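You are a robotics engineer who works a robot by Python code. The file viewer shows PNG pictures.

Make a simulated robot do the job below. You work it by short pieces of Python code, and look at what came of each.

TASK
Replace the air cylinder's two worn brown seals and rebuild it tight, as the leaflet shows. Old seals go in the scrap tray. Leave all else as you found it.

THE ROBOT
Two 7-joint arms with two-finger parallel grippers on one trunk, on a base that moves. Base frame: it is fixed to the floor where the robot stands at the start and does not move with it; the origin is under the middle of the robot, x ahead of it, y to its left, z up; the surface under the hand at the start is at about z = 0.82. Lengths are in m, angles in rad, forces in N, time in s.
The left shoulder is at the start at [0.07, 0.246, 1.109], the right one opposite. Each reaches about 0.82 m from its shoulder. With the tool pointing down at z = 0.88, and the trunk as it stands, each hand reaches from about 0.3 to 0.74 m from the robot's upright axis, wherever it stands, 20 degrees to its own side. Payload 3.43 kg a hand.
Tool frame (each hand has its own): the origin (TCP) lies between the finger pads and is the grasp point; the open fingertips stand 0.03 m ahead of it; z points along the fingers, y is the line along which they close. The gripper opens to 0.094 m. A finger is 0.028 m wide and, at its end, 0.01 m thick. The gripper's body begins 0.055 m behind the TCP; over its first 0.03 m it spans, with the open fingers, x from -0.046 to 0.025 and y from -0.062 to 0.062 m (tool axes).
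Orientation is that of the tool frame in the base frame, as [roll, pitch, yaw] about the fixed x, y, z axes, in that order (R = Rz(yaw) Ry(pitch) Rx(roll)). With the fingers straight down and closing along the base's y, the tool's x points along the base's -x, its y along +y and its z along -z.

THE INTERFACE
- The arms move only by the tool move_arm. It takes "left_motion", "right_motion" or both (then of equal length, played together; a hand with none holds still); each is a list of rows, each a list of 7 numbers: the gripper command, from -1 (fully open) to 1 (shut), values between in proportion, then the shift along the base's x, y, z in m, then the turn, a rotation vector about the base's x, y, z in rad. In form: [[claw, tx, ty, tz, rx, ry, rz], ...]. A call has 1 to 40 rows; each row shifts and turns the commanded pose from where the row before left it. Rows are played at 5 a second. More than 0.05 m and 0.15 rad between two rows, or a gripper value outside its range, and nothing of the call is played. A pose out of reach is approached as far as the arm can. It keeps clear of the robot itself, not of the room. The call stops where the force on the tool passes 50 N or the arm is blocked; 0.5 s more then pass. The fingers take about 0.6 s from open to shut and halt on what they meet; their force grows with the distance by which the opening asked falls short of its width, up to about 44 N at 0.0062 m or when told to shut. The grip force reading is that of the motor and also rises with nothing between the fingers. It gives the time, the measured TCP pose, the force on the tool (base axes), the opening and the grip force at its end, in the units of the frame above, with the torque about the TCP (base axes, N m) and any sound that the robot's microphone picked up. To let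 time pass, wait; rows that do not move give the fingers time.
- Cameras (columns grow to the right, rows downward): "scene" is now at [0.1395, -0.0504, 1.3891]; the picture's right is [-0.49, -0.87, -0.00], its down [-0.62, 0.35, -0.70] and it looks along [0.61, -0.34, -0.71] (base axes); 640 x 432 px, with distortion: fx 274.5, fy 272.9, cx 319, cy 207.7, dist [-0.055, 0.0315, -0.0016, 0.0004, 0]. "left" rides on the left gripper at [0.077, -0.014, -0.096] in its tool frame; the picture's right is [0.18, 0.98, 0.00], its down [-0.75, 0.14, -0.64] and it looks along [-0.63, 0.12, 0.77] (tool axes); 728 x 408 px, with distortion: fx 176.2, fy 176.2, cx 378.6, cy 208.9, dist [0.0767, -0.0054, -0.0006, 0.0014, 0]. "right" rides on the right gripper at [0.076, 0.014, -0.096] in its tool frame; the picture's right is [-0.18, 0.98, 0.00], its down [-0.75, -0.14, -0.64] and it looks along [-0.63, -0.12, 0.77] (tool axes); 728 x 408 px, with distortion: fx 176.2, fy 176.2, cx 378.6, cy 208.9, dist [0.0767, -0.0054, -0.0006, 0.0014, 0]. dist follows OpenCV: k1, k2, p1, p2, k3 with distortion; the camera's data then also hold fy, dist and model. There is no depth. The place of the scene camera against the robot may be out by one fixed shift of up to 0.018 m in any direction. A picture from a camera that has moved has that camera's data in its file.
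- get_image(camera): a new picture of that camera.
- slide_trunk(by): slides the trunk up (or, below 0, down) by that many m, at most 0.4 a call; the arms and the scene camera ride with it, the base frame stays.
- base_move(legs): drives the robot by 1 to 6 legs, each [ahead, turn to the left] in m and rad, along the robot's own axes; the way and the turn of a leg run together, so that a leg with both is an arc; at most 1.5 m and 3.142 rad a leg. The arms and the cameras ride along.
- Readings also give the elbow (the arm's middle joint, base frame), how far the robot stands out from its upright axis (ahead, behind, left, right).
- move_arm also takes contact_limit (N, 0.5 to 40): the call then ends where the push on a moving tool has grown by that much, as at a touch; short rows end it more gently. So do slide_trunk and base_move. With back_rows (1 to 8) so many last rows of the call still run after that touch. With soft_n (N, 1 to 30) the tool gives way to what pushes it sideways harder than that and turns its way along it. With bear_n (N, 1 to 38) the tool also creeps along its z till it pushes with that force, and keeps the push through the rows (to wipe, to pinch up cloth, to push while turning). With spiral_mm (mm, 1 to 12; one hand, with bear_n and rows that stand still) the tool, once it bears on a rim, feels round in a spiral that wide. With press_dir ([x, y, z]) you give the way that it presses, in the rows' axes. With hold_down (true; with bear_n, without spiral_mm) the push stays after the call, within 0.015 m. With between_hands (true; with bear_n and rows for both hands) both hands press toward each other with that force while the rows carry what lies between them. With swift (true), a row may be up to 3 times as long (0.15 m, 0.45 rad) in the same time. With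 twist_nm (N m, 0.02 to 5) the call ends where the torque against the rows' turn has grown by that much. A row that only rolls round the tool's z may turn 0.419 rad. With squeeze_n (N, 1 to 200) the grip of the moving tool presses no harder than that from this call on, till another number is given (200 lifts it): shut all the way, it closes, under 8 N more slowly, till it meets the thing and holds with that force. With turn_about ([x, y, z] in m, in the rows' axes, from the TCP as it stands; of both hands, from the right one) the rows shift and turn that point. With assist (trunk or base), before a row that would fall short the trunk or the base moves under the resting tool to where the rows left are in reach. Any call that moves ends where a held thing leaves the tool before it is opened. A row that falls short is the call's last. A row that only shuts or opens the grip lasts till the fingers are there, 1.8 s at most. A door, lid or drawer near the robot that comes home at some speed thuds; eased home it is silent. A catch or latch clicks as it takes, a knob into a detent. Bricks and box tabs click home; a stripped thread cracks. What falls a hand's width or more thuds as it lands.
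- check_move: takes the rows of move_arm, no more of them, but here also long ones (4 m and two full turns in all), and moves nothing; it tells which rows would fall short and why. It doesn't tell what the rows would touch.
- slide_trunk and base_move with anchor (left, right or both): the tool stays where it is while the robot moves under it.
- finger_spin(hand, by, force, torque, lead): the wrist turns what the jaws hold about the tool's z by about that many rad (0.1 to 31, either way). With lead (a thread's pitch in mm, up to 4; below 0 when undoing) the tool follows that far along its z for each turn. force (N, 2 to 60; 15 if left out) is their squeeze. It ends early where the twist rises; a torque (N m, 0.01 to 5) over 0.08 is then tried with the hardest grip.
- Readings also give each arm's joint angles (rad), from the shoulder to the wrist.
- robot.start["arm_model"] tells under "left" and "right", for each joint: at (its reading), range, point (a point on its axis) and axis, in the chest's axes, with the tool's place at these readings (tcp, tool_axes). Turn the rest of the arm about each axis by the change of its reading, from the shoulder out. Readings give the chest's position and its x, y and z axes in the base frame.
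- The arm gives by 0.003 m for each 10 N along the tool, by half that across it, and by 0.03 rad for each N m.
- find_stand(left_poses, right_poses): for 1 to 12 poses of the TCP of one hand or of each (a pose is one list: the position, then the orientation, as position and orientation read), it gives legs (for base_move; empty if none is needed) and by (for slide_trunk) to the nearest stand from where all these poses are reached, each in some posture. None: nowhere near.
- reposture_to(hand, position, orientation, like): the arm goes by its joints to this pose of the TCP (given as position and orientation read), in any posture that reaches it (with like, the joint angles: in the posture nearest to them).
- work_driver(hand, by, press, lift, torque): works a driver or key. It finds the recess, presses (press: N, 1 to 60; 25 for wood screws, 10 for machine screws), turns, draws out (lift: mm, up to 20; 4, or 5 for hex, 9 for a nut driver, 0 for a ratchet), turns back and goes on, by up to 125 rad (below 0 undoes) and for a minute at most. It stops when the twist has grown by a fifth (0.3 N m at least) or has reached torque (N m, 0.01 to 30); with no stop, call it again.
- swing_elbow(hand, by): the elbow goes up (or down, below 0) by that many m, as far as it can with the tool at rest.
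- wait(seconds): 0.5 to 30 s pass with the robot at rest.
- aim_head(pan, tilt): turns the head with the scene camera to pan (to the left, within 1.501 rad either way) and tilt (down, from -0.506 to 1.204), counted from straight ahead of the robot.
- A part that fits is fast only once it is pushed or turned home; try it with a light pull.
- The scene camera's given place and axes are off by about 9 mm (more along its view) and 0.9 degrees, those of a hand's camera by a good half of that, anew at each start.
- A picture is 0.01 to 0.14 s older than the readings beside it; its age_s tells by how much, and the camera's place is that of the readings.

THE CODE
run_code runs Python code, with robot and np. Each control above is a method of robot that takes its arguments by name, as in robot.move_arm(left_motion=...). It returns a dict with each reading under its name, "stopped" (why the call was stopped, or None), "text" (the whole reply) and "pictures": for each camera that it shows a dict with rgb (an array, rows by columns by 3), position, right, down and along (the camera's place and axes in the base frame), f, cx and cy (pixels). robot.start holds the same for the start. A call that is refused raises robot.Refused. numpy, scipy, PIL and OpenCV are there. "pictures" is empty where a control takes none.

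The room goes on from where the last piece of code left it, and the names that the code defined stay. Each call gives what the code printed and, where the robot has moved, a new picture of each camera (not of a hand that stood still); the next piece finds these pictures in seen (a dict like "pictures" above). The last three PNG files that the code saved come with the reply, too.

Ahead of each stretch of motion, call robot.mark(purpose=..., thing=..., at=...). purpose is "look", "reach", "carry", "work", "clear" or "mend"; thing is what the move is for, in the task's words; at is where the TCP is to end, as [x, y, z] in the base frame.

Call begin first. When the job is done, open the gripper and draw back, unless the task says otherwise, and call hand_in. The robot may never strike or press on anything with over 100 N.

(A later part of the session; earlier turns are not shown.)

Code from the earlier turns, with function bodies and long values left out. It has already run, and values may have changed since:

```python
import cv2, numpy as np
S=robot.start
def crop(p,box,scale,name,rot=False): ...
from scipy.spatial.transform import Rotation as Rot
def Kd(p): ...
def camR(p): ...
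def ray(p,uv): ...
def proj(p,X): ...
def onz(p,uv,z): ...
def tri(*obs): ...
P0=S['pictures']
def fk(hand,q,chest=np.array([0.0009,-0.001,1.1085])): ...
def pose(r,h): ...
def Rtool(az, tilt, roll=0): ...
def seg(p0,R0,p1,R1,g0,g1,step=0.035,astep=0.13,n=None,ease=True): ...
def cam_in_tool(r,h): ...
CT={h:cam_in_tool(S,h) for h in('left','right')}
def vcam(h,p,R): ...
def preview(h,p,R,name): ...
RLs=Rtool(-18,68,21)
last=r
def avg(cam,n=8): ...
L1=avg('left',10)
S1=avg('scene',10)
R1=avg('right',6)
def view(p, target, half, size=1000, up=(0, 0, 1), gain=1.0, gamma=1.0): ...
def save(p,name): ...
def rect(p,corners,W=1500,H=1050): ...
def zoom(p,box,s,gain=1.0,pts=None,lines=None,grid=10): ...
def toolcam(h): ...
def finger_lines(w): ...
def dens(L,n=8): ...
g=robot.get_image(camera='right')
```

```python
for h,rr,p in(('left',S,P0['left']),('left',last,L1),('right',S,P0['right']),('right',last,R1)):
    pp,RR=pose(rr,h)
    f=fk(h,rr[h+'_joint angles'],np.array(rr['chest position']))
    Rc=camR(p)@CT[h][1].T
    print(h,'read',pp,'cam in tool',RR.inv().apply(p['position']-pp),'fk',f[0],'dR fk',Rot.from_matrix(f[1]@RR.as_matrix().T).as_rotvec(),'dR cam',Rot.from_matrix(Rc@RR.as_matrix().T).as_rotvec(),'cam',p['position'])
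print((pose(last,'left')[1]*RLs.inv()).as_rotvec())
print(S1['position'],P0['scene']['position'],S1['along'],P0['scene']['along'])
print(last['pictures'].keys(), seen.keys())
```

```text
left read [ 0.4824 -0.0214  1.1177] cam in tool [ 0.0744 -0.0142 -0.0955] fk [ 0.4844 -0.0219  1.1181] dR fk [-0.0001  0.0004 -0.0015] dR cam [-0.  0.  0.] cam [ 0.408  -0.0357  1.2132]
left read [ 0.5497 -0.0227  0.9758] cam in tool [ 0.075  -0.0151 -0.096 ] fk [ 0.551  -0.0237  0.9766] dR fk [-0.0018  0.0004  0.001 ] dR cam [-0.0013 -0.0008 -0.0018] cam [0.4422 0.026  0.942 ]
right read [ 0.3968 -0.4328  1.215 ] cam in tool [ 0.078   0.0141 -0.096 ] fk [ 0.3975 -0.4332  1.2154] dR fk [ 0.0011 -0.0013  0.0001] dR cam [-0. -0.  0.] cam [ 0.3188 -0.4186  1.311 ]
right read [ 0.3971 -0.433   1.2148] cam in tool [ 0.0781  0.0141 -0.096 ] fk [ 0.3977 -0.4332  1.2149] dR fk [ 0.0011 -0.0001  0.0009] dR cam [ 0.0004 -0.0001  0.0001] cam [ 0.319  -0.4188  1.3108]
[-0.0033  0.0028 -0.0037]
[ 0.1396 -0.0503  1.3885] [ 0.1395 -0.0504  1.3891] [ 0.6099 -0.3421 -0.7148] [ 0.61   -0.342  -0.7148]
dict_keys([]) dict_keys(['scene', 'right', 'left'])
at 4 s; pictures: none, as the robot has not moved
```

```python
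from scipy.optimize import least_squares
VIEWS={}
def addview(name,cam,p,rr,obs):
    VIEWS[name]=dict(cam=cam,p=p,pose=pose(rr,cam) if cam!='scene' else None,obs=obs)
addview('L1','left',L1,last,dict(pFRb=(51.8,197),pFRt=(68,217.4),pFLb=(156.6,182.4),pFLt=(169,204.8),pBLb=(228.4,173.8),pBLt=(235.6,189.8),bFLt=(59,22.4),bBLt=(176.8,67.4),bBLb=(155,22.4),footL=(116.6,55),rod=(190,246.4),nutL=(208,220),nutR=(145,227.4),wBL=(200.8,124.4),leafBR=(324,91)))
addview('S1','scene',S1,last,dict(pFLb=(291.6,219.3),pFRb=(334.8,211.1),pFRt=(334.8,205.3),pFLt=(291.3,213.6),bFLb=(294.7,252.3),bFRb=(332.2,244.2),bBLt=(289.8,228.8),boltL=(287.2,243.3),boltR=(334,233.8),nutL=(293.1,196.6),nutR=(326.3,190.4),rod=(309.8,183.6),port=(314.8,249),blue=(377.7,183.6),green=(369.8,168.2),wFL=(370.8,197.3),wFR=(390.9,194.9),wBL=(357,165.2),leafBR=(260.3,191.7)))
addview('R1','right',R1,last,dict(boltR=(436.4,138.3),nutL=(504.6,165.9),pFLt=(511.9,147.5),pFLb=(507.3,144.5),pFRb=(460.1,143.8),bFRb=(444.1,127),port=(465.6,122.6),blue=(367.6,184),green=(365.1,203.6),wFR=(359.5,168.8),wFL=(379.5,170.5),wBL=(373.5,211.4)))
addview('L0','left',P0['left'],S,dict(pFRt=(148.3,86.2),pFRb=(163.7,84.2),pFLt=(250.8,128.2),pFLb=(257.5,125),nutR=(151.8,121.3),nutL=(230.3,150.2),rod=(173.7,144.7),bFLb=(290,107),bBLt=(281.3,138.5),bFLt=(283.7,109.7),boltL=(294.2,124.8),port=(256.8,85.3),blue=(96.7,121),green=(112.3,157.3),wFR=(69.3,86),wFL=(125.5,109.3),wBL=(146,176.3)))
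TOOLOBS=dict(left=dict(s1m=(253.9,266.4),s2m=(320.8,271.1),s2p=(458.6,285.8),s1p=(511.9,292.8),cm=(189.2,306.4),cp=(560,335.6),fnm=(316,156.2),fnp=(440.4,178.4),ffm=(317.3,188.2),ffp=(429.1,203.3)),
 right=dict(s1m=(264.7,273.3),s2m=(314.7,266.7),s2p=(446.4,250.8),s1p=(511.1,244.4),cm=(223.6,310.3),cp=(573.6,276.9),fnp=(443.8,149.6),fnm=(320,172.2),ffp=(441.6,175.6),ffm=(332.7,196.7)))
PAR=dict(cx=.524,cy=-.242,psi=-.24,pa=.052,pb=.029,pz0=.943,pz1=.959,ba=.052,bb=.029,bz0=.82,bz1=.845,t=.04,zn=.985,zr=1.011,bo=.061,zb=.83,po=.04,zp=.835,pdx=0,pdy=0,pdpsi=0,
  sx=.025,sy1=.04,sy2=.022,sz=-.062,kx=.025,ky=.05,kz=-.08,fw=.013,fz=.03,fy=.047)
PRI=dict(pdx=(0,.0005),pdy=(0,.0005),pdpsi=(0,.01),fw=(.013,.001),fz=(.0295,.0007),fy=(.0472,.0005),bz0=(.82,.01))
FREE=dict(blue=[.6,-.507,.843],green=[.675,-.53,.843],wFL=[.57,-.46,.826],wFR=[.55,-.53,.826],wBL=[.7,-.5,.826],leafBR=[.76,-.19,.82])
def wpts(q):
    n=np.array([np.cos(q['psi']),np.sin(q['psi']),0]);u=np.array([-n[1],n[0],0]);c=np.array([q['cx'],q['cy'],0]);z=np.array([0,0,1.])
    n2=n+q['pdpsi']*u;u2=u-q['pdpsi']*n;c2=c+[q['pdx'],q['pdy'],0]
    W={}
    for a,sn in(('F',-1),('B',1)):
        for b,su in(('L',1),('R',-1)):
            for t,k in(('b','0'),('t','1')):
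                W['p'+a+b+t]=c2+sn*q['pb']*n2+su*q['pa']*u2+q['pz'+k]*z
                W['b'+a+b+t]=c+sn*q['bb']*n+su*q['ba']*u+q['bz'+k]*z
    for b,su in(('L',1),('R',-1)):
        W['nut'+b]=c+su*q['t']*u+q['zn']*z; W['foot'+b]=c+su*q['t']*u+q['bz1']*z; W['bolt'+b]=c+su*q['bo']*u+q['zb']*z
    W['rod']=c+q['zr']*z; W['port']=c-q['po']*n+q['zp']*z
    return W
def tpts(q):
    T={}
    for b,s in(('m',-1),('p',1)):
        T['s1'+b]=[q['sx'],s*q['sy1'],q['sz']];T['s2'+b]=[q['sx'],s*q['sy2'],q['sz']];T['c'+b]=[q['kx'],s*q['ky'],q['kz']]
        T['fn'+b]=[q['fw'],s*q['fy'],q['fz']];T['ff'+b]=[-q['fw'],s*q['fy'],q['fz']]
    return T
CE=dict(left=np.zeros(6),right=np.zeros(6),scene=np.zeros(6))
def mount(h,e): return CT[h][0]+e[:3], Rot.from_rotvec(e[3:]).as_matrix()@CT[h][1]
def mkcam(p,pos,M):
    c=dict(p); c.update(position=pos,right=M[:,0],down=M[:,1],along=M[:,2]); return c
def cal(cam,p,ps=None,e=None,d=np.zeros(6)):
    e=CE[cam] if e is None else e
    if cam=='scene': return mkcam(p,p['position']+e[:3],Rot.from_rotvec(e[3:]).as_matrix()@camR(p))
    t,M=mount(cam,e); R=Rot.from_rotvec(d[3:])*ps[1]
    return mkcam(p,ps[0]+d[:3]+R.apply(t),R.as_matrix()@M)
def BA(show=True):
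    global PAR,FREE,CE,DV
    pk=list(PAR);fk_=list(FREE);ck=list(CE);vk=[v for v in VIEWS if VIEWS[v]['cam']!='scene']
    x0=np.r_[[PAR[k] for k in pk],np.ravel([FREE[k] for k in fk_]),np.ravel([CE[k] for k in ck]),np.zeros(6*len(vk)),np.zeros(3)]
    def un(x):
        i=len(pk);q=dict(zip(pk,x[:i]));F={k:x[i+3*j:i+3*j+3] for j,k in enumerate(fk_)};i+=3*len(fk_)
        E={k:x[i+6*j:i+6*j+6] for j,k in enumerate(ck)};i+=6*len(ck);D={k:x[i+6*j:i+6*j+6] for j,k in enumerate(vk)}
        return q,F,E,D,x[-3:]
    def res(x,rep=False):
        q,F,E,D,lb=un(x);W=wpts(q);W.update(F);T=tpts(q);out=[]
        for nm,v in VIEWS.items():
            d=D.get(nm,np.zeros(6)).copy()
            if v['cam']=='left': d[:3]+=lb
            c=cal(v['cam'],v['p'],v['pose'],E[v['cam']],d);ks=list(v['obs'])
            e=proj(c,[W[k] for k in ks])-np.array([v['obs'][k] for k in ks]);out+=list(e.ravel()/0.5)
            if rep: print(nm,'rms',e.std().round(2),{k:tuple(e[i].round(1).tolist()) for i,k in enumerate(ks) if abs(e[i]).max()>0.9})
        for h,o in TOOLOBS.items():
            c=mkcam(P0[h],*mount(h,E[h]));ks=list(o);e=proj(c,[T[k] for k in ks])-np.array([o[k] for k in ks])
            out+=list((e/np.array([1.2 if k[0]=='f' else 0.5 for k in ks])[:,None]).ravel())
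            if rep: print(h,'tool rms',e.std().round(2),{k:tuple(e[i].round(1).tolist()) for i,k in enumerate(ks) if abs(e[i]).max()>0.9})
        for k,(m,s) in PRI.items(): out.append((q[k]-m)/s)
        for k,e in E.items(): out+=list(e/np.array([.004]*3+[.007]*3 if k!='scene' else [.009]*3+[.012]*3))
        for k,d in D.items(): out+=list(d/np.array([.0005]*3+[.0015]*3))
        out+=list(lb/0.002)
        return np.array(out)
    s=least_squares(res,x0,loss='soft_l1',f_scale=1.5,x_scale=1e-3)
    q,F,E,D,lb=un(s.x);PAR=q;FREE=F;CE=E;DV=D;DV['lb']=lb
    if show:
        res(s.x,True);cov=np.sqrt(np.diag(np.linalg.pinv(s.jac.T@s.jac)))
        print({k:(round(float(q[k]),4),round(float(cov[i]),4)) for i,k in enumerate(pk)});print(F);print(E);print('lb',lb)
BA()
```

```text
L1 rms 0.44 {'bFLt': (-0.3, 1.1), 'footL': (-0.2, -1.9)}
S1 rms 0.21 {}
R1 rms 0.42 {'wFL': (0.1, 1.3)}
L0 rms 0.28 {'bFLt': (0.2, 0.9)}
left tool rms 0.66 {'ffm': (0.8, -2.6)}
right tool rms 0.8 {'fnm': (1.3, -0.1), 'ffp': (0.3, 3.4)}
{'cx': (0.5304, 0.0016), 'cy': (-0.2401, 0.0013), 'psi': (-0.2418, 0.0051), 'pa': (0.0476, 0.0003), 'pb': (0.0277, 0.0003), 'pz0': (0.9405, 0.0017), 'pz1': (0.958, 0.0016), 'ba': (0.0476, 0.0004), 'bb': (0.0268, 0.0002), 'bz0': (0.8208, 0.002), 'bz1': (0.8495, 0.0019), 't': (0.0359, 0.0003), 'zn': (0.981, 0.0017), 'zr': (1.0078, 0.0017), 'bo': (0.0602, 0.0007), 'zb': (0.8262, 0.0023), 'po': (0.0406, 0.0008), 'zp': (0.8345, 0.0024), 'pdx': (0.0003, 0.0003), 'pdy': (-0.0, 0.0003), 'pdpsi': (-0.0004, 0.0053), 'sx': (0.0235, 0.0017), 'sy1': (0.0395, 0.0013), 'sy2': (0.0217, 0.0007), 'sz': (-0.0658, 0.0014), 'kx': (0.023, 0.0017), 'ky': (0.047, 0.0015), 'kz': (-0.0759, 0.0012), 'fw': (0.0126, 0.0004), 'fz': (0.0292, 0.0007), 'fy': (0.0478, 0.0005)}
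{'blue': array([ 0.6118, -0.5091,  0.8381]), 'green': array([ 0.6869, -0.5354,  0.8366]), 'wFL': array([ 0.5842, -0.4654,  0.8246]), 'wFR': array([ 0.5652, -0.5244,  0.824 ]), 'wBL': array([ 0.7345, -0.5178,  0.8242]), 'leafBR': array([ 0.7605, -0.189 ,  0.8262])}
{'left': array([-0.0031,  0.0001,  0.0015,  0.0006,  0.0007, -0.003 ]), 'right': array([-0.0035, -0.0048, -0.0038, -0.0077, -0.0044,  0.003 ]), 'scene': array([ 0.005 ,  0.002 , -0.0162, -0.0063, -0.0032,  0.0089])}
lb [ 0.001  -0.0008  0.0003]
at 4 s; pictures: none, as the robot has not moved
```

```python
from scipy.spatial.transform import Slerp
def G(w): return float(np.clip(1-2*w/0.094,-1,1))
GR=-1.0
def path(p0,R0,g0,wps,step=0.04,astep=0.135,rnd=0.03,end=0.35):
    # wps: (p,R or None,g or None); corners are rounded, speed eased at both ends
    P=[np.array(p0,float)];Rs=[R0];gs=[g0]
    for w in wps:
        P.append(np.array(w[0],float));Rs.append(w[1] if len(w)>1 and w[1] is not None else Rs[-1]);gs.append(w[2] if len(w)>2 and w[2] is not None else gs[-1])
    L=[max(np.linalg.norm(P[i+1]-P[i])/step,(Rs[i+1]*Rs[i].inv()).magnitude()/astep,1e-3) for i in range(len(P)-1)]
    T=np.r_[0,np.cumsum(L)];sl=Slerp(T,Rot.concatenate(Rs));P=np.array(P)
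    def pos(t): return np.array([np.interp(t,T,P[:,k]) for k in range(3)])
    def rpos(t):
        for i in range(1,len(P)-1):
            la=np.linalg.norm(P[i]-P[i-1]);lb=np.linalg.norm(P[i+1]-P[i])
            if min(la,lb)<1e-5 or rnd<=0: continue
            a=min(rnd/la,0.5)*L[i-1];b=min(rnd/lb,0.5)*L[i]
            if T[i]-a<t<T[i]+b:
                s=(t-T[i]+a)/(a+b);return (1-s)**2*pos(T[i]-a)+2*s*(1-s)*P[i]+s*s*pos(T[i]+b)
        return pos(t)
    for n in range(1,200):
        w=np.ones(n)
        if n>=3: w[0]=0.45;w[-1]=end
        if n>=6: w[1]=0.85;w[-2]=0.7
        if T[-1]/w.sum()>1.0001: continue
        ts=np.minimum(np.cumsum(w)/w.sum()*T[-1],T[-1]);rows=[];pp=P[0];RR=R0
        for t in ts:
            p=rpos(t);R=sl(t);rows.append([float(np.interp(t,T,gs)),*(p-pp).tolist(),*(R*RR.inv()).as_rotvec().tolist()]);pp=p;RR=R
        a=np.array(rows)
        if np.linalg.norm(a[:,1:4],axis=1).max()<0.049 and np.linalg.norm(a[:,4:],axis=1).max()<0.149: return rows
def brief(r):
    p,R=pose(r,'right')
    print('t',r['time'],'stop',r['stopped'],'p',p,'z-axis',R.apply([0,0,1]),'F',r['right_wrist_force'],'T',r['right_wrist_torque'],'w',r['right_gripper_width'],'gf',r['right_finger_force'],'q',r['right_joint angles'],'elb',r['right_elbow'])
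    known=('time','left_','right_position','right_orientation','right_wrist_force:','right_wrist_torque:','right_gripper','right_finger_force','right_joint','right_elbow','trunk travel','robot x','stands out','chest','head pan','left joints')
    for l in r['text'].split('\n'):
        if not l.startswith(known): print('   ',l)
def go(wps,hold=0,check=True,kw={},**k):
    global last,GR
    p0,R0=pose(last,'right'); rows=path(p0,R0,GR,wps,**k); rows+=[[rows[-1][0],0,0,0,0,0,0]]*hold
    if check:
        t=robot.check_move(right_motion=rows[:40])['text']
        if 'every row is in reach' not in t: print('NOT MOVED',t); return None
    assert len(rows)<=40,len(rows)
    r=robot.move_arm(right_motion=rows,**kw); last=r; GR=rows[-1][0]; brief(r)
    p,R=pose(r,'right'); Rt=[w[1] for w in wps if len(w)>1 and w[1] is not None]
    print('   err mm',(p-np.array(wps[-1][0]))*1000,'rot',(R*(Rt[-1] if Rt else R0).inv()).as_rotvec(),'rows',len(rows)); return r
W=wpts(PAR); AZ=np.degrees(PAR['psi'])+90
tgt=np.r_[W['nutR'][:2],1.05]
robot.mark(purpose="reach",thing="right thumb nut",at=[*tgt[:2],1.002])
go([(tgt,Rtool(AZ-45,0),G(0.037))])
```

```text
t 6.1 stop None p [ 0.5205 -0.2748  1.05  ] z-axis [-0.0046 -0.0021 -1.    ] F [-0.1, -0.2, -0.4] T [0.02, -0.01, 0.03] w 0.0373 gf 0.0 q [2.093, 0.923, 1.267, 1.634, 1.192, 2.063, 2.58] elb [0.2459, -0.4603, 1.1987]
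    right joints allow a turn about the tool's z of: [0.873, -5.585]
   err mm [-1.3357  0.1788  0.    ] rot [-0.0021  0.0046  0.004 ] rows 9
at 6 s; pictures: scene, right
```

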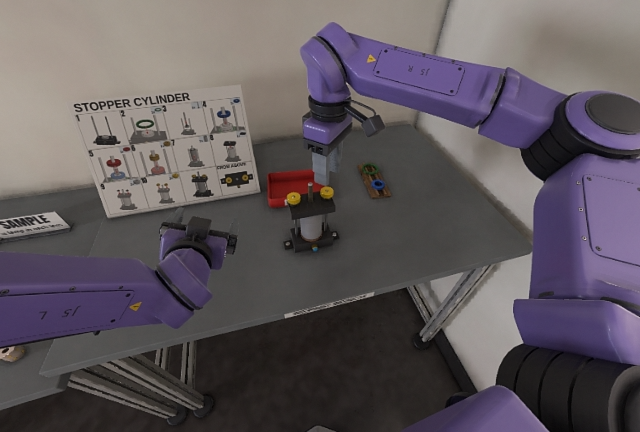

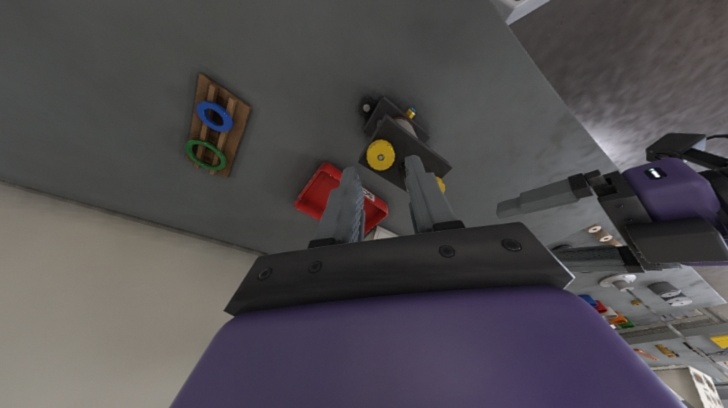

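```python
def snap(cam='right',n=5):
    ps=[robot.get_image(camera=cam)['pictures'][cam] for i in range(n)]
    p=dict(ps[-1]); p['rgbf']=np.mean([q['rgb'].astype(float) for q in ps],0); p['rgb']=p['rgbf'].round().astype(np.uint8)
    p['ps']=pose(last,cam) if cam!='scene' else None; p['cam']=cam; p['rr']=last
    return p
def cc(p):
    d=np.zeros(6)
    if p['cam']=='left': d=DV['L1'].copy(); d[:3]+=DV['lb']; return cal('left',p,VIEWS['L1']['pose'],None,d)
    return cal(p['cam'],p,p['ps'])
def circ(c,r,z=None,n=40):
    a=np.linspace(0,2*np.pi,n); z=c[2] if z is None else z
    return np.c_[c[0]+r*np.cos(a),c[1]+r*np.sin(a),np.full(n,z)]
R2=snap(); W=wpts(PAR);W.update(FREE); c=cc(R2)
ks=['nutR','boltR','port','pFRt','pFRb','pBRt','pFLt','pFLb','bFRb','bFRt','bFLb','bFLt','bBRt','blue','green','wFL','wFR','wBL','rod']
for k in ks: print(k,proj(c,W[k])[0].round(1))
save(zoom(R2,(335,85,465,205),9,1.8,pts=proj(c,[W[k] for k in ks])),'a.png')
save(zoom(R2,(170,65,270,185),9,1.6,pts=proj(c,[W[k] for k in ks])),'b.png')
L2=snap('left'); save(view(cc(L2),[0.524,-0.26,0.99],0.08,1000,gain=1.4),'c.png')
```

```text
nutR [380.9 157.1]
boltR [366.6 107.6]
port [413.  108.8]
pFRt [386.8 118.2]
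pFRb [386.1 113.8]
pBRt [358.4 162.6]
pFLt [452.1 168.2]
pFLb [447.5 161.7]
bFRb [382.7  95.4]
bFRt [383.3  98.8]
bFLb [426.7 132.1]
bFLt [430.4 137.6]
bBRt [363.9 132. ]
blue [214.4 116.4]
green [205.6 154.7]
wFL [251.2 108.2]
wFR [199.3  73.3]
wBL [227.4 177.2]
rod [412.1 189. ]
at 6 s; pictures: a.png, b.png, c.png
```

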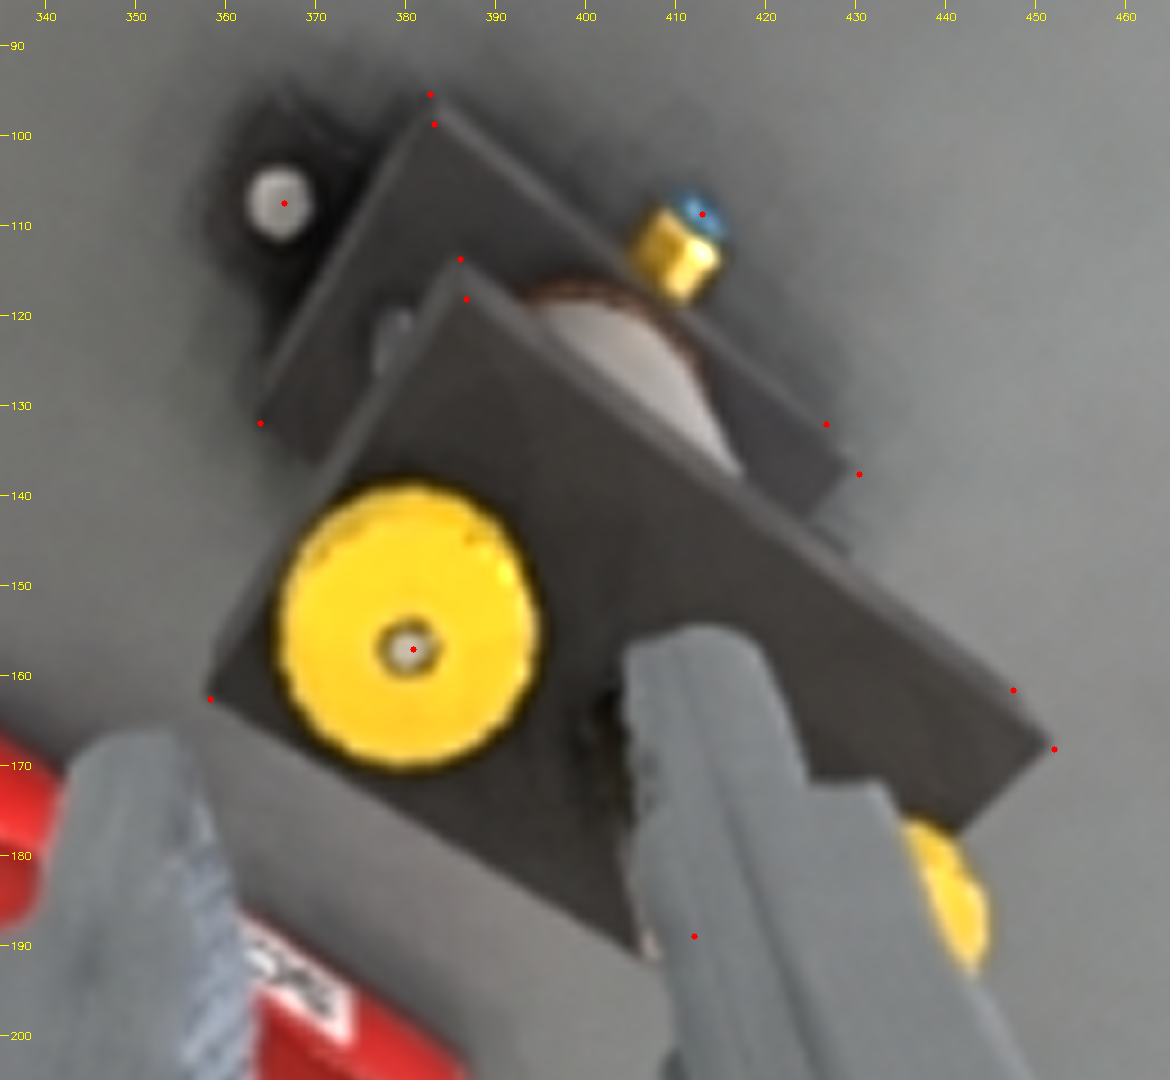

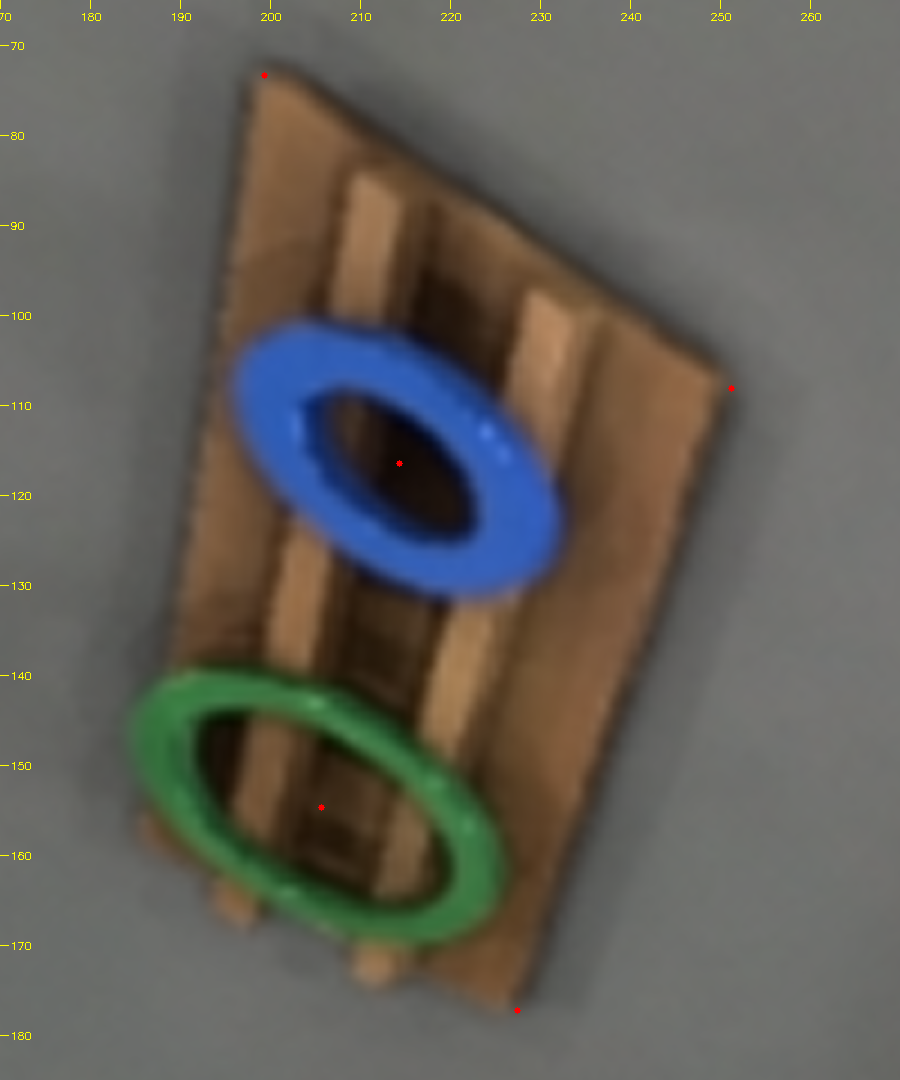

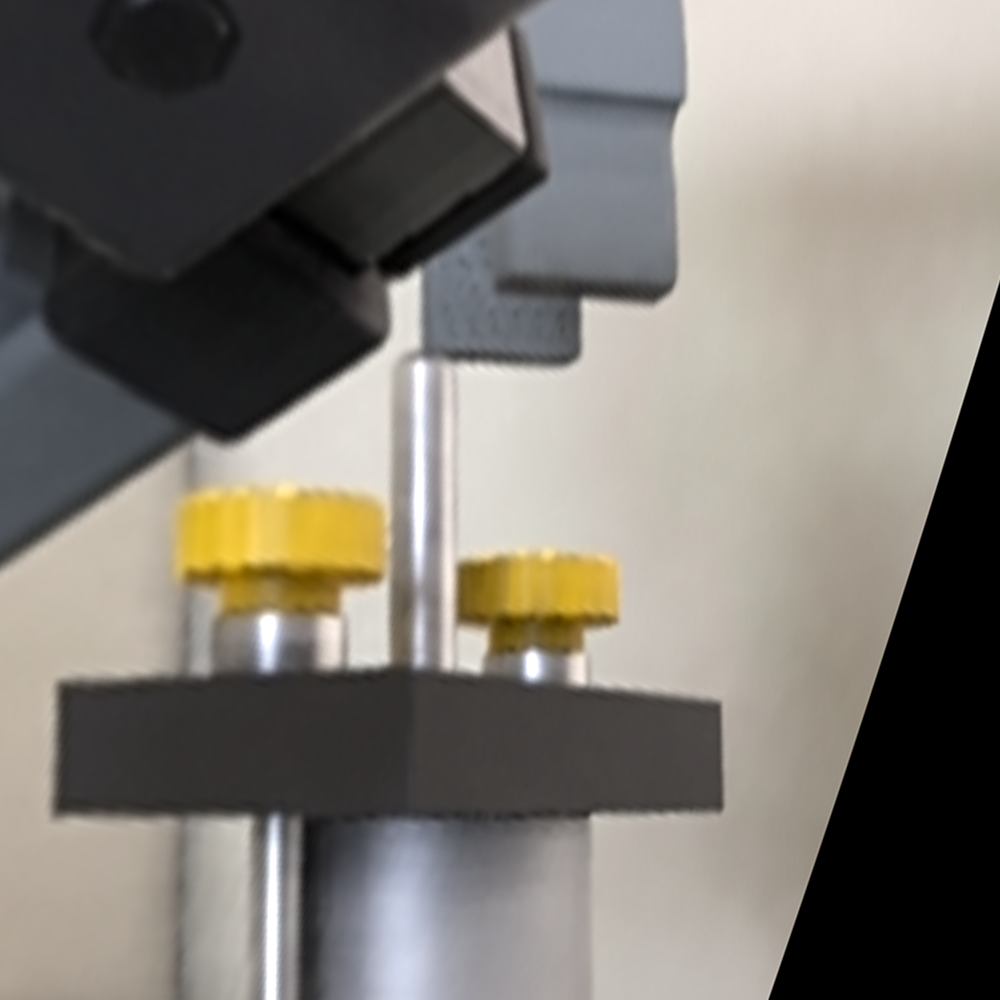

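```python
addview('R2','right',R2,last,dict(nutR=(380.3,157),boltR=(366.1,107.5),port=(412.6,108.9),pFRb=(386.1,113.3),pFRt=(386.5,117.8),pBRt=(357.6,162.3),pFLt=(452,167.6),bFRt=(383,97.8),bFLt=(430,137.2),bBRt=(363.2,131.7),blue=(213.6,116.7),green=(205.0,154.8),wFL=(250.8,107.5),wFR=(198.7,72.3),wBL=(227.2,177.5)))
BA()
def draw(v,lines,col=(0,255,0)):
    im=v['rgb'].copy()
    for L in lines:
        q=(proj(v,L)*16).round().astype(np.int32); cv2.polylines(im,[q],False,col,1,cv2.LINE_AA,4)
    return im
def flines(rr,w=None):
    p,R=pose(rr,'right'); w=rr['right_gripper_width'] if w is None else w
    return [p+R.apply(np.array(L,float)) for L in finger_lines(w)]
W=wpts(PAR)
v=view(cc(L2),[0.524,-0.26,0.99],0.06,1100,gain=1.4)
ls=flines(last)+[circ(W[k],0.0135,z) for k in('nutL','nutR') for z in(PAR['zn'],PAR['zn']-0.01)]+[circ(W[k],0.0085,z) for k in('nutL','nutR') for z in(PAR['zn']-0.015,)]+[circ(W['rod'],0.0045)]
save(draw(v,ls),'c.png')
```

```text
L1 rms 0.45 {'bFLt': (-0.3, 1.1), 'footL': (-0.2, -1.9)}
S1 rms 0.21 {}
R1 rms 0.39 {'wFL': (0.1, 1.1)}
L0 rms 0.32 {'bFLt': (0.2, 0.9)}
R2 rms 0.19 {}
left tool rms 0.67 {'ffm': (0.8, -2.6)}
right tool rms 0.79 {'fnm': (1.3, -0.1), 'ffp': (0.3, 3.3)}
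{'cx': (0.5302, 0.0008), 'cy': (-0.2407, 0.0007), 'psi': (-0.2424, 0.0043), 'pa': (0.0475, 0.0003), 'pb': (0.0278, 0.0002), 'pz0': (0.9411, 0.0012), 'pz1': (0.9587, 0.0012), 'ba': (0.0476, 0.0003), 'bb': (0.0268, 0.0002), 'bz0': (0.8213, 0.0014), 'bz1': (0.85, 0.0013), 't': (0.0359, 0.0003), 'zn': (0.9817, 0.0012), 'zr': (1.0084, 0.0013), 'bo': (0.0601, 0.0005), 'zb': (0.8271, 0.0018), 'po': (0.0403, 0.0006), 'zp': (0.8351, 0.0018), 'pdx': (0.0003, 0.0002), 'pdy': (0.0, 0.0002), 'pdpsi': (-0.0007, 0.0044), 'sx': (0.0235, 0.0016), 'sy1': (0.0396, 0.0012), 'sy2': (0.0218, 0.0007), 'sz': (-0.0658, 0.0013), 'kx': (0.0229, 0.0016), 'ky': (0.0471, 0.0014), 'kz': (-0.076, 0.0011), 'fw': (0.0126, 0.0004), 'fz': (0.0291, 0.0007), 'fy': (0.0478, 0.0004)}
{'blue': array([ 0.6116, -0.5092,  0.8392]), 'green': array([ 0.6865, -0.5355,  0.8376]), 'wFL': array([ 0.5833, -0.4654,  0.8254]), 'wFR': array([ 0.5643, -0.5243,  0.8248]), 'wBL': array([ 0.7339, -0.5177,  0.8253]), 'leafBR': array([ 0.7603, -0.1895,  0.8269])}
{'left': array([-0.0031,  0.    ,  0.0015,  0.0004,  0.0003, -0.0032]), 'right': array([-0.0035, -0.0048, -0.0038, -0.0077, -0.0048,  0.0034]), 'scene': array([ 0.0046,  0.0011, -0.0159, -0.0059, -0.0036,  0.0091])}
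lb [ 0.0007 -0.0012  0.0008]
at 6 s; pictures: c.png
```

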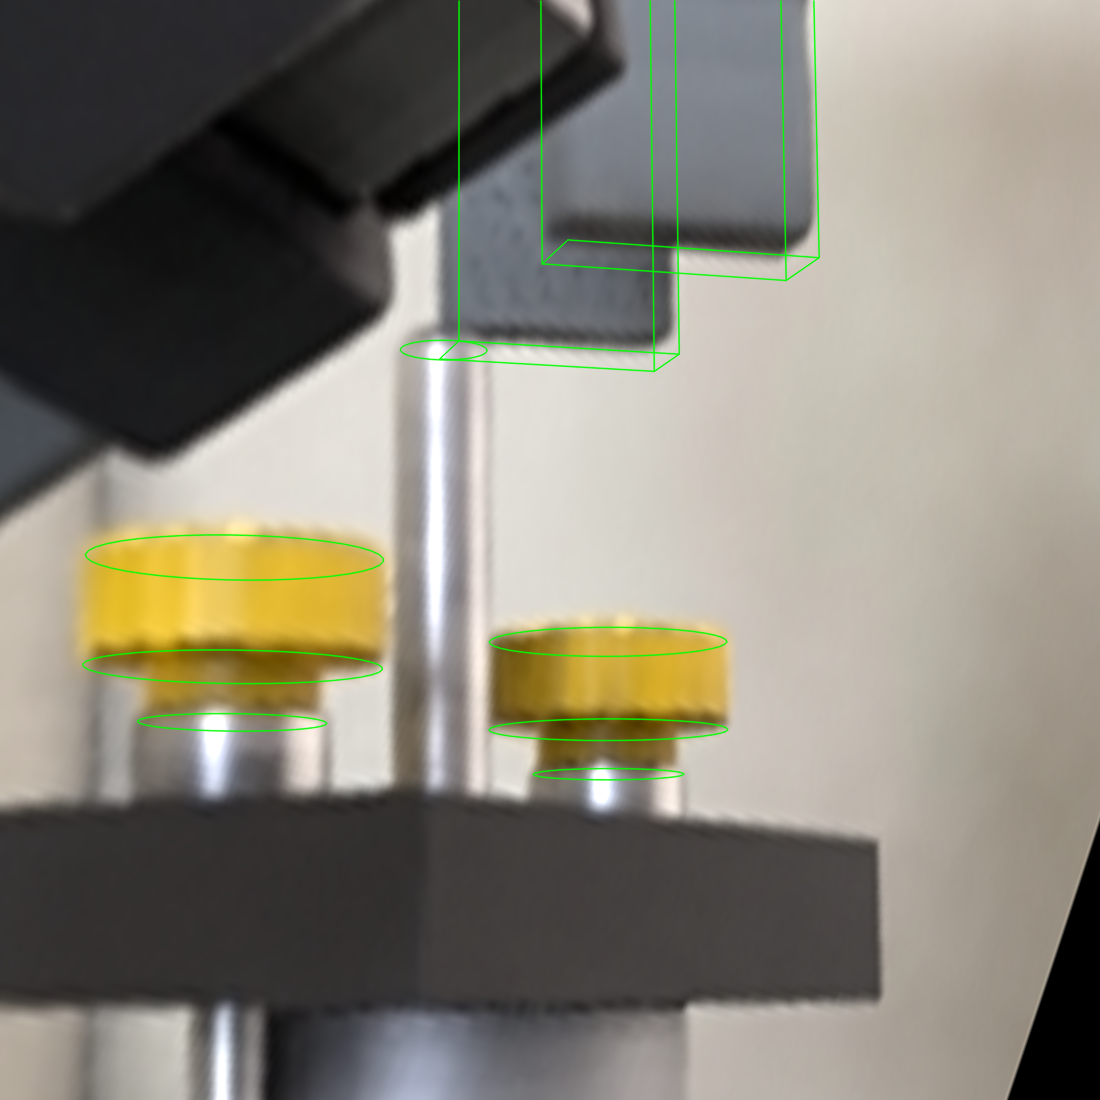

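```python
tgt=np.r_[W['nutR'][:2],1.0005]
go([(tgt,Rtool(AZ-45,0),G(0.037))],step=0.02,hold=1)
L2=snap('left'); v=view(cc(L2),[0.524,-0.26,0.98],0.06,1000,gain=1.4)
save(draw(v,flines(last)),'c.png')
R3=snap(); save(zoom(R3,(310,120,470,250),7,1.6,lines=[proj(cc(R3),circ(W['nutR'],0.014))]),'a.png')
```

```text
t 7.4 stop None p [ 0.5233 -0.2759  1.0013] z-axis [ 0.0023  0.002  -1.    ] F [0.0, -0.7, 0.0] T [0.0, -0.01, -0.04] w 0.0373 gf 0.0 q [1.995, 0.96, 1.265, 1.686, 1.183, 1.934, 2.667] elb [0.2481, -0.4646, 1.1779]
    right joints allow a turn about the tool's z of: [0.349, -5.585]
   err mm [ 1.7524 -0.3364  0.8   ] rot [ 0.0021 -0.0023 -0.004 ] rows 5
at 7 s; pictures: scene, right, c.png, a.png
```

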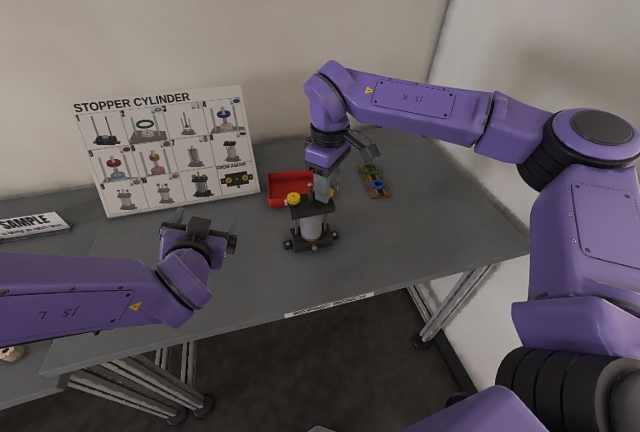

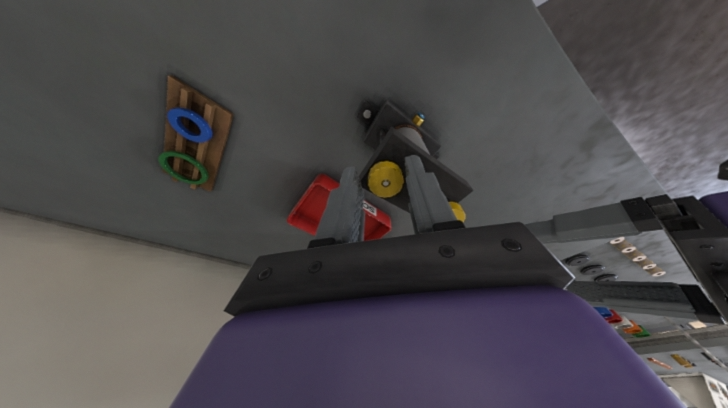

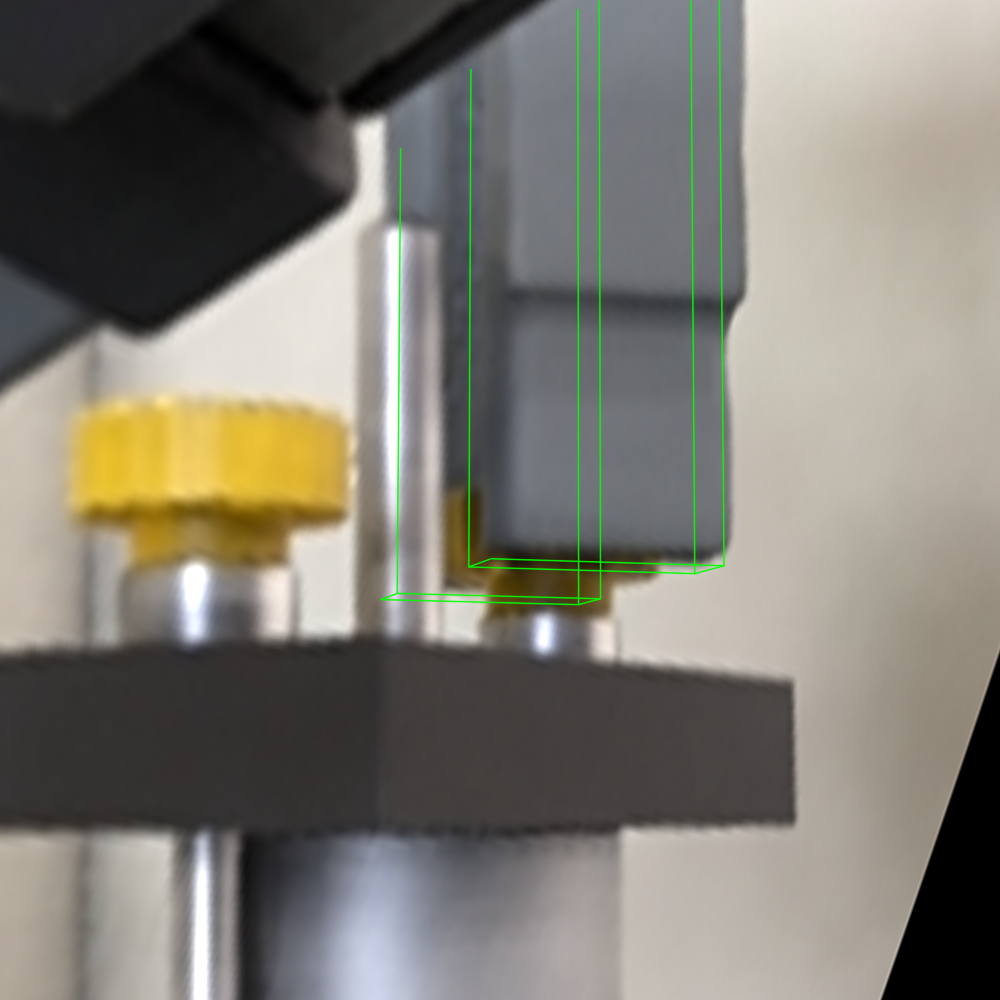

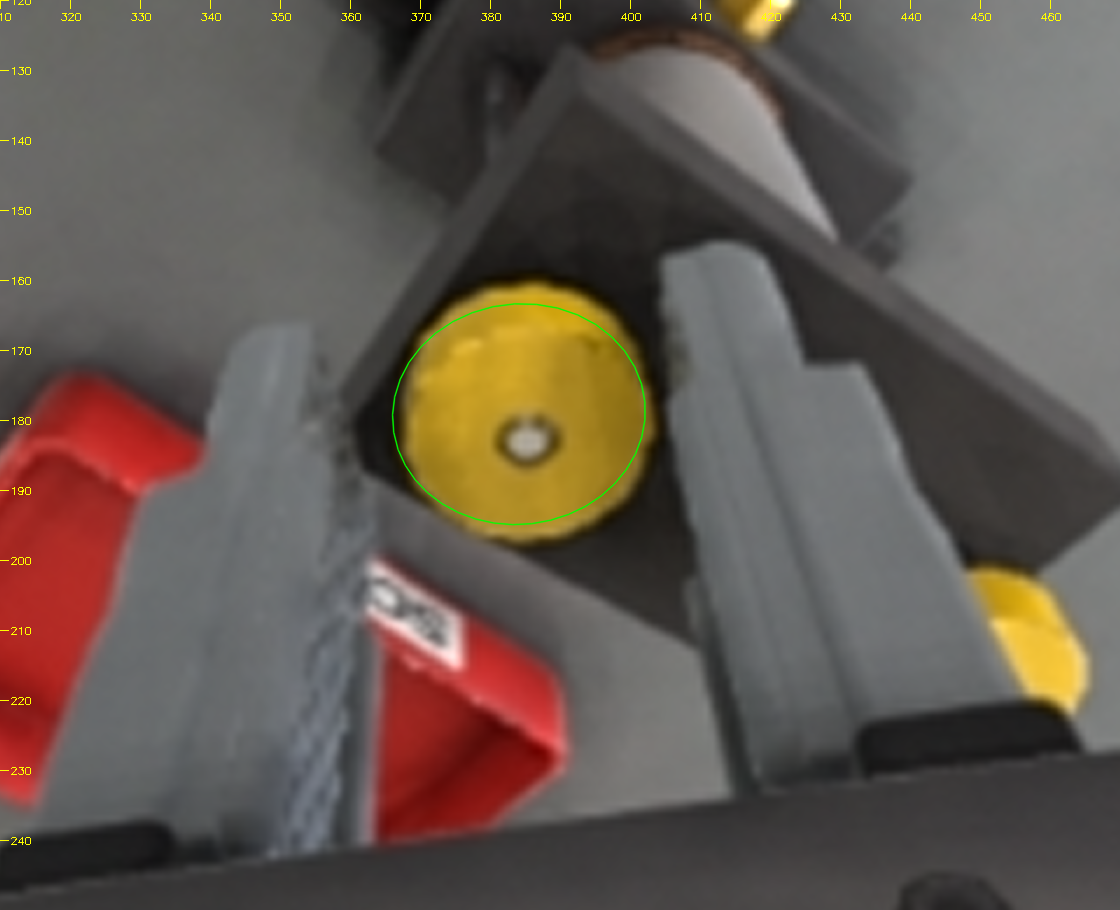

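```python
for p in(R1,R2,R3):
    ps=p.get('ps',VIEWS['R1']['pose'])
    print(ps[1].inv().apply(p['position']-ps[0]),Rot.from_matrix(camR(p)@CT['right'][1].T@ps[1].as_matrix().T).as_rotvec(),p['age_s'])
for rr in (R2['rr'],R3['rr']):
    f=fk('right',rr['right_joint angles'],np.array(rr['chest position'])); print(f[0],rr['right_position'],Rot.from_matrix(f[1]@pose(rr,'right')[1].as_matrix().T).as_rotvec(),rr['chest position'],rr['chest axes'])
c=cc(R3); ks=['nutR','boltR','port','pFRt','pFRb','pBRt','pFLt','pFLb','bFRb','bFRt','bFLb','bFLt','bBRt']
for k in ks: print(k,proj(c,W[k])[0].round(1))
save(zoom(R3,(350,95,485,225),8,2.0,pts=proj(c,[W[k] for k in ks])),'a.png')
W.update(FREE);ks=['blue','green','wFL','wFR','wBL']
save(zoom(R3,(150,65,250,200),8,1.6,pts=proj(c,[W[k] for k in ks])),'b.png')
```

```text
[ 0.0781  0.0141 -0.096 ] [ 0.0004 -0.0001  0.0001] 0.11
[ 0.0774  0.0146 -0.0972] [-0.0002 -0.0012 -0.0022] 0.103
[ 0.077   0.0142 -0.0956] [-0.     -0.0033 -0.002 ] 0.085
[ 0.5212 -0.2739  1.052 ] [0.5205, -0.2748, 1.05] [ 0.002  -0.0006 -0.0026] [0.0008, -0.0005, 1.1081] [[1.0, 0.0, -0.0001], [0.0, 1.0, 0.0002], [0.0001, -0.0002, 1.0]]
[ 0.5235 -0.2766  1.0018] [0.5233, -0.2759, 1.0013] [-0.002  -0.0023 -0.0011] [0.0008, -0.0005, 1.1081] [[1.0, 0.0, -0.0002], [0.0, 1.0, 0.0002], [0.0002, -0.0002, 1.0]]
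nutR [384.  180.2]
boltR [365.9 112.1]
port [419.9 113.2]
pFRt [391.6 130.5]
pFRb [390.3 123.8]
pBRt [355.9 183. ]
pFLt [471.9 188.3]
pFLb [464.8 178.8]
bFRb [384.5  97.7]
bFRt [385.4 102.1]
bFLb [435.1 138.7]
bFLt [440.1 145.8]
bBRt [362.8 140.3]
at 7 s; pictures: a.png, b.png
```

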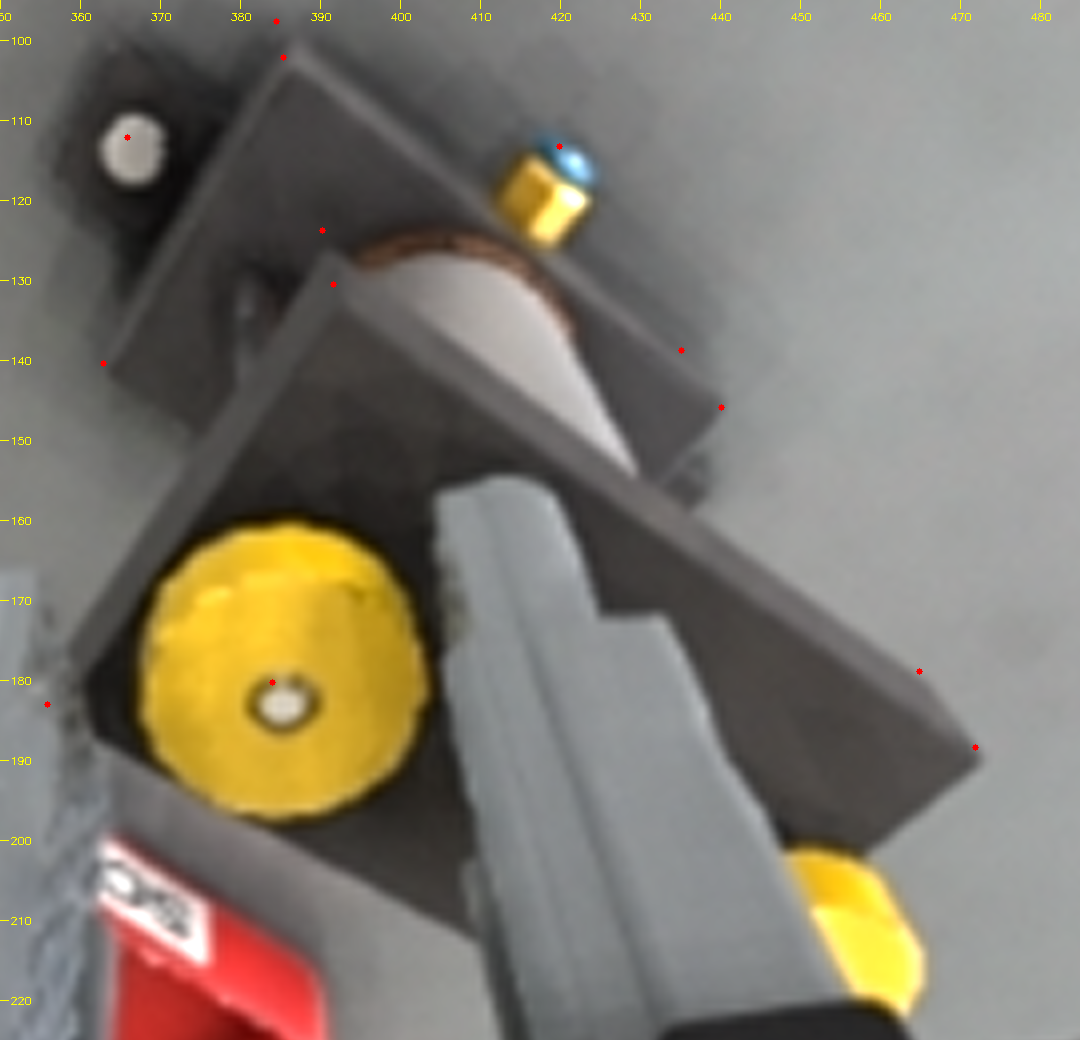

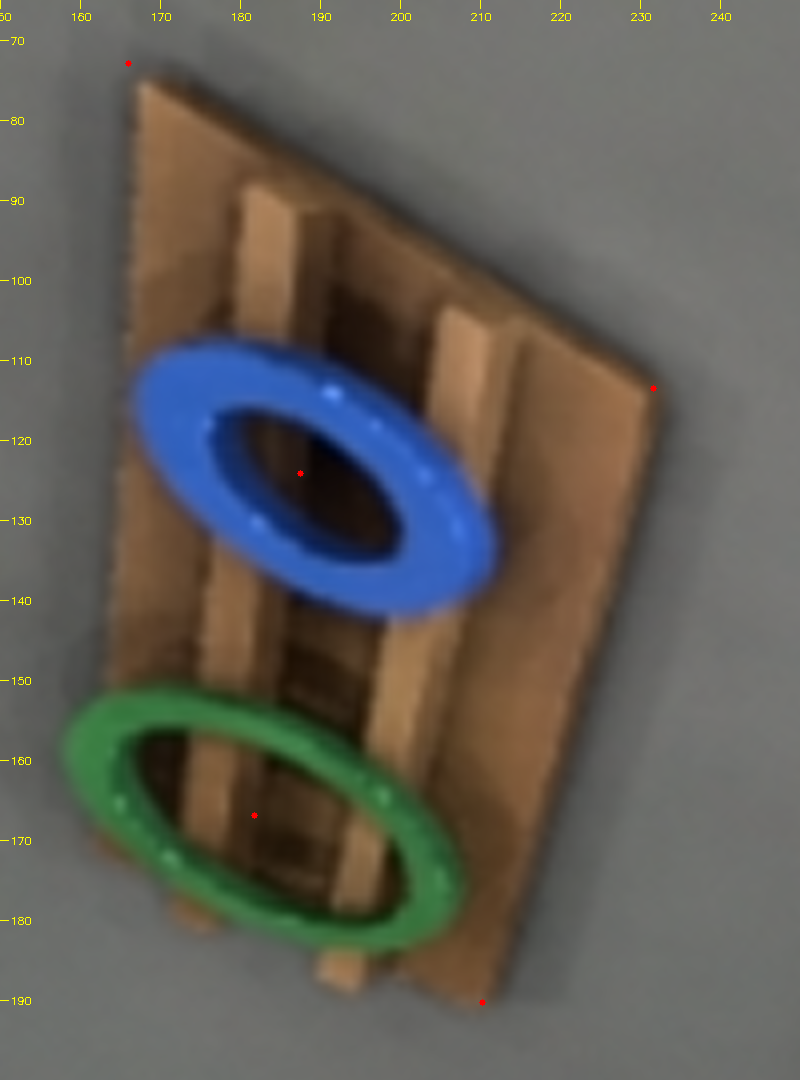

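```python
def fuse(p,rr,h='right',cmd=None):
    p1,R1_=pose(rr,h); R2_=Rot.from_matrix(camR(p)@CT[h][1].T); p2=p['position']-R2_.apply(CT[h][0])
    f=fk(h,rr[h+'_joint angles'],np.array(rr['chest position']))
    Ps=[p1,p2,f[0]];Rs=[R1_,R2_,Rot.from_matrix(f[1])]
    if cmd is not None: Ps.append(cmd[0]);Rs.append(cmd[1])
    return np.mean(Ps,0),Rot.concatenate(Rs).mean()
VIEWS['R1']['pose']=fuse(R1,VIEWS['R1']['p'].get('rr',S)); VIEWS['R2']['pose']=fuse(R2,R2['rr'])
addview('R3','right',R3,last,dict(nutR=(385.3,182.9),boltR=(366.6,113.6),port=(421,115),pFRb=(391.4,126),pFRt=(392.6,132.5),pFLt=(473.1,190),pFLb=(465.6,180.3),bFRt=(386.2,102.3),bFLt=(440.3,146.3),bBRt=(363,141.2),blue=(188.3,125.6),green=(182.3,168),wFL=(232.3,114.5),wFR=(167.3,74.8),wBL=(210.7,191.3)))
VIEWS['R3']['pose']=fuse(R3,last)
import inspect
VS=np.array([.0006]*3+[.0018]*3)
def BA(show=True):
    global PAR,FREE,CE,DV
    pk=list(PAR);fk_=list(FREE);ck=list(CE);vk=[v for v in VIEWS if VIEWS[v]['cam']!='scene']
    x0=np.r_[[PAR[k] for k in pk],np.ravel([FREE[k] for k in fk_]),np.ravel([CE[k] for k in ck]),np.zeros(6*len(vk)),np.zeros(3)]
    def un(x):
        i=len(pk);q=dict(zip(pk,x[:i]));F={k:x[i+3*j:i+3*j+3] for j,k in enumerate(fk_)};i+=3*len(fk_)
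        E={k:x[i+6*j:i+6*j+6] for j,k in enumerate(ck)};i+=6*len(ck);D={k:x[i+6*j:i+6*j+6] for j,k in enumerate(vk)}
        return q,F,E,D,x[-3:]
    def res(x,rep=False):
        q,F,E,D,lb=un(x);W=wpts(q);W.update(F);T=tpts(q);out=[]
        for nm,v in VIEWS.items():
            d=D.get(nm,np.zeros(6)).copy()
            if v['cam']=='left': d[:3]+=lb
            c=cal(v['cam'],v['p'],v['pose'],E[v['cam']],d);ks=list(v['obs'])
            e=proj(c,[W[k] for k in ks])-np.array([v['obs'][k] for k in ks]);out+=list(e.ravel()/0.4)
            if rep: print(nm,'rms',e.std().round(2),d[:3].round(4),{k:tuple(e[i].round(1).tolist()) for i,k in enumerate(ks) if abs(e[i]).max()>0.9})
        for h,o in TOOLOBS.items():
            c=mkcam(P0[h],*mount(h,E[h]));ks=list(o);e=proj(c,[T[k] for k in ks])-np.array([o[k] for k in ks])
            out+=list((e/np.array([1.2 if k[0]=='f' else 0.5 for k in ks])[:,None]).ravel())
        for k,(m,s) in PRI.items(): out.append((q[k]-m)/s)
        for k,e in E.items(): out+=list(e/np.array([.004]*3+[.007]*3 if k!='scene' else [.009]*3+[.012]*3))
        for k,d in D.items(): out+=list(d/(VS*(1.6 if VIEWS[k]['cam']=='left' else 1)))
        out+=list(lb/0.0007)
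        return np.array(out)
    s=least_squares(res,x0,loss='soft_l1',f_scale=1.5,x_scale=1e-3)
    q,F,E,D,lb=un(s.x);PAR=q;FREE=F;CE=E;DV=D;DV['lb']=lb
    if show:
        res(s.x,True);cov=np.sqrt(np.diag(np.linalg.pinv(s.jac.T@s.jac)))
        print({k:(round(float(q[k]),4),round(float(cov[i]),4)) for i,k in enumerate(pk[:15])});print(F);print(E)
BA()
W=wpts(PAR); pt=VIEWS['R3']['pose'][0]+DV['R3'][:3]; print('tool',pt,'nut',W['nutR'],'diff',(W['nutR']-pt)*1000)
```

```text
L1 rms 0.45 [ 0.     -0.0002  0.0004] {'footL': (-0.2, -2.1)}
S1 rms 0.22 [0. 0. 0.] {}
R1 rms 0.4 [0.     0.0001 0.0001] {'wFL': (0.1, 1.1)}
L0 rms 0.3 [ 0.001  -0.0003  0.0018] {}
R2 rms 0.19 [ 0.0003  0.0003 -0.    ] {}
R3 rms 0.29 [-0.0006 -0.0003 -0.0004] {'bFRt': (-0.1, 0.9)}
{'cx': (0.5307, 0.0007), 'cy': (-0.24, 0.0005), 'psi': (-0.244, 0.0035), 'pa': (0.0475, 0.0002), 'pb': (0.0278, 0.0002), 'pz0': (0.9409, 0.001), 'pz1': (0.9584, 0.001), 'ba': (0.0476, 0.0003), 'bb': (0.0269, 0.0002), 'bz0': (0.8208, 0.0012), 'bz1': (0.8495, 0.0011), 't': (0.0358, 0.0002), 'zn': (0.9816, 0.001), 'zr': (1.0083, 0.0011), 'bo': (0.06, 0.0004)}
{'blue': array([ 0.6121, -0.5085,  0.8392]), 'green': array([ 0.687 , -0.5349,  0.8378]), 'wFL': array([ 0.5838, -0.4648,  0.8251]), 'wFR': array([ 0.5649, -0.5233,  0.8249]), 'wBL': array([ 0.7348, -0.5174,  0.8251]), 'leafBR': array([ 0.7619, -0.1891,  0.8261])}
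{'left': array([-0.0033,  0.0002,  0.0023,  0.0008, -0.0002, -0.0028]), 'right': array([-0.0037, -0.0049, -0.0029, -0.0083, -0.0059,  0.003 ]), 'scene': array([ 0.005 ,  0.0021, -0.0166, -0.0063, -0.0045,  0.0087])}
tool [ 0.5226 -0.2766  1.001 ] nut [ 0.5221 -0.2748  0.9816] diff [ -0.4762   1.7794 -19.434 ]
at 7 s; pictures: none, as the robot has not moved
```

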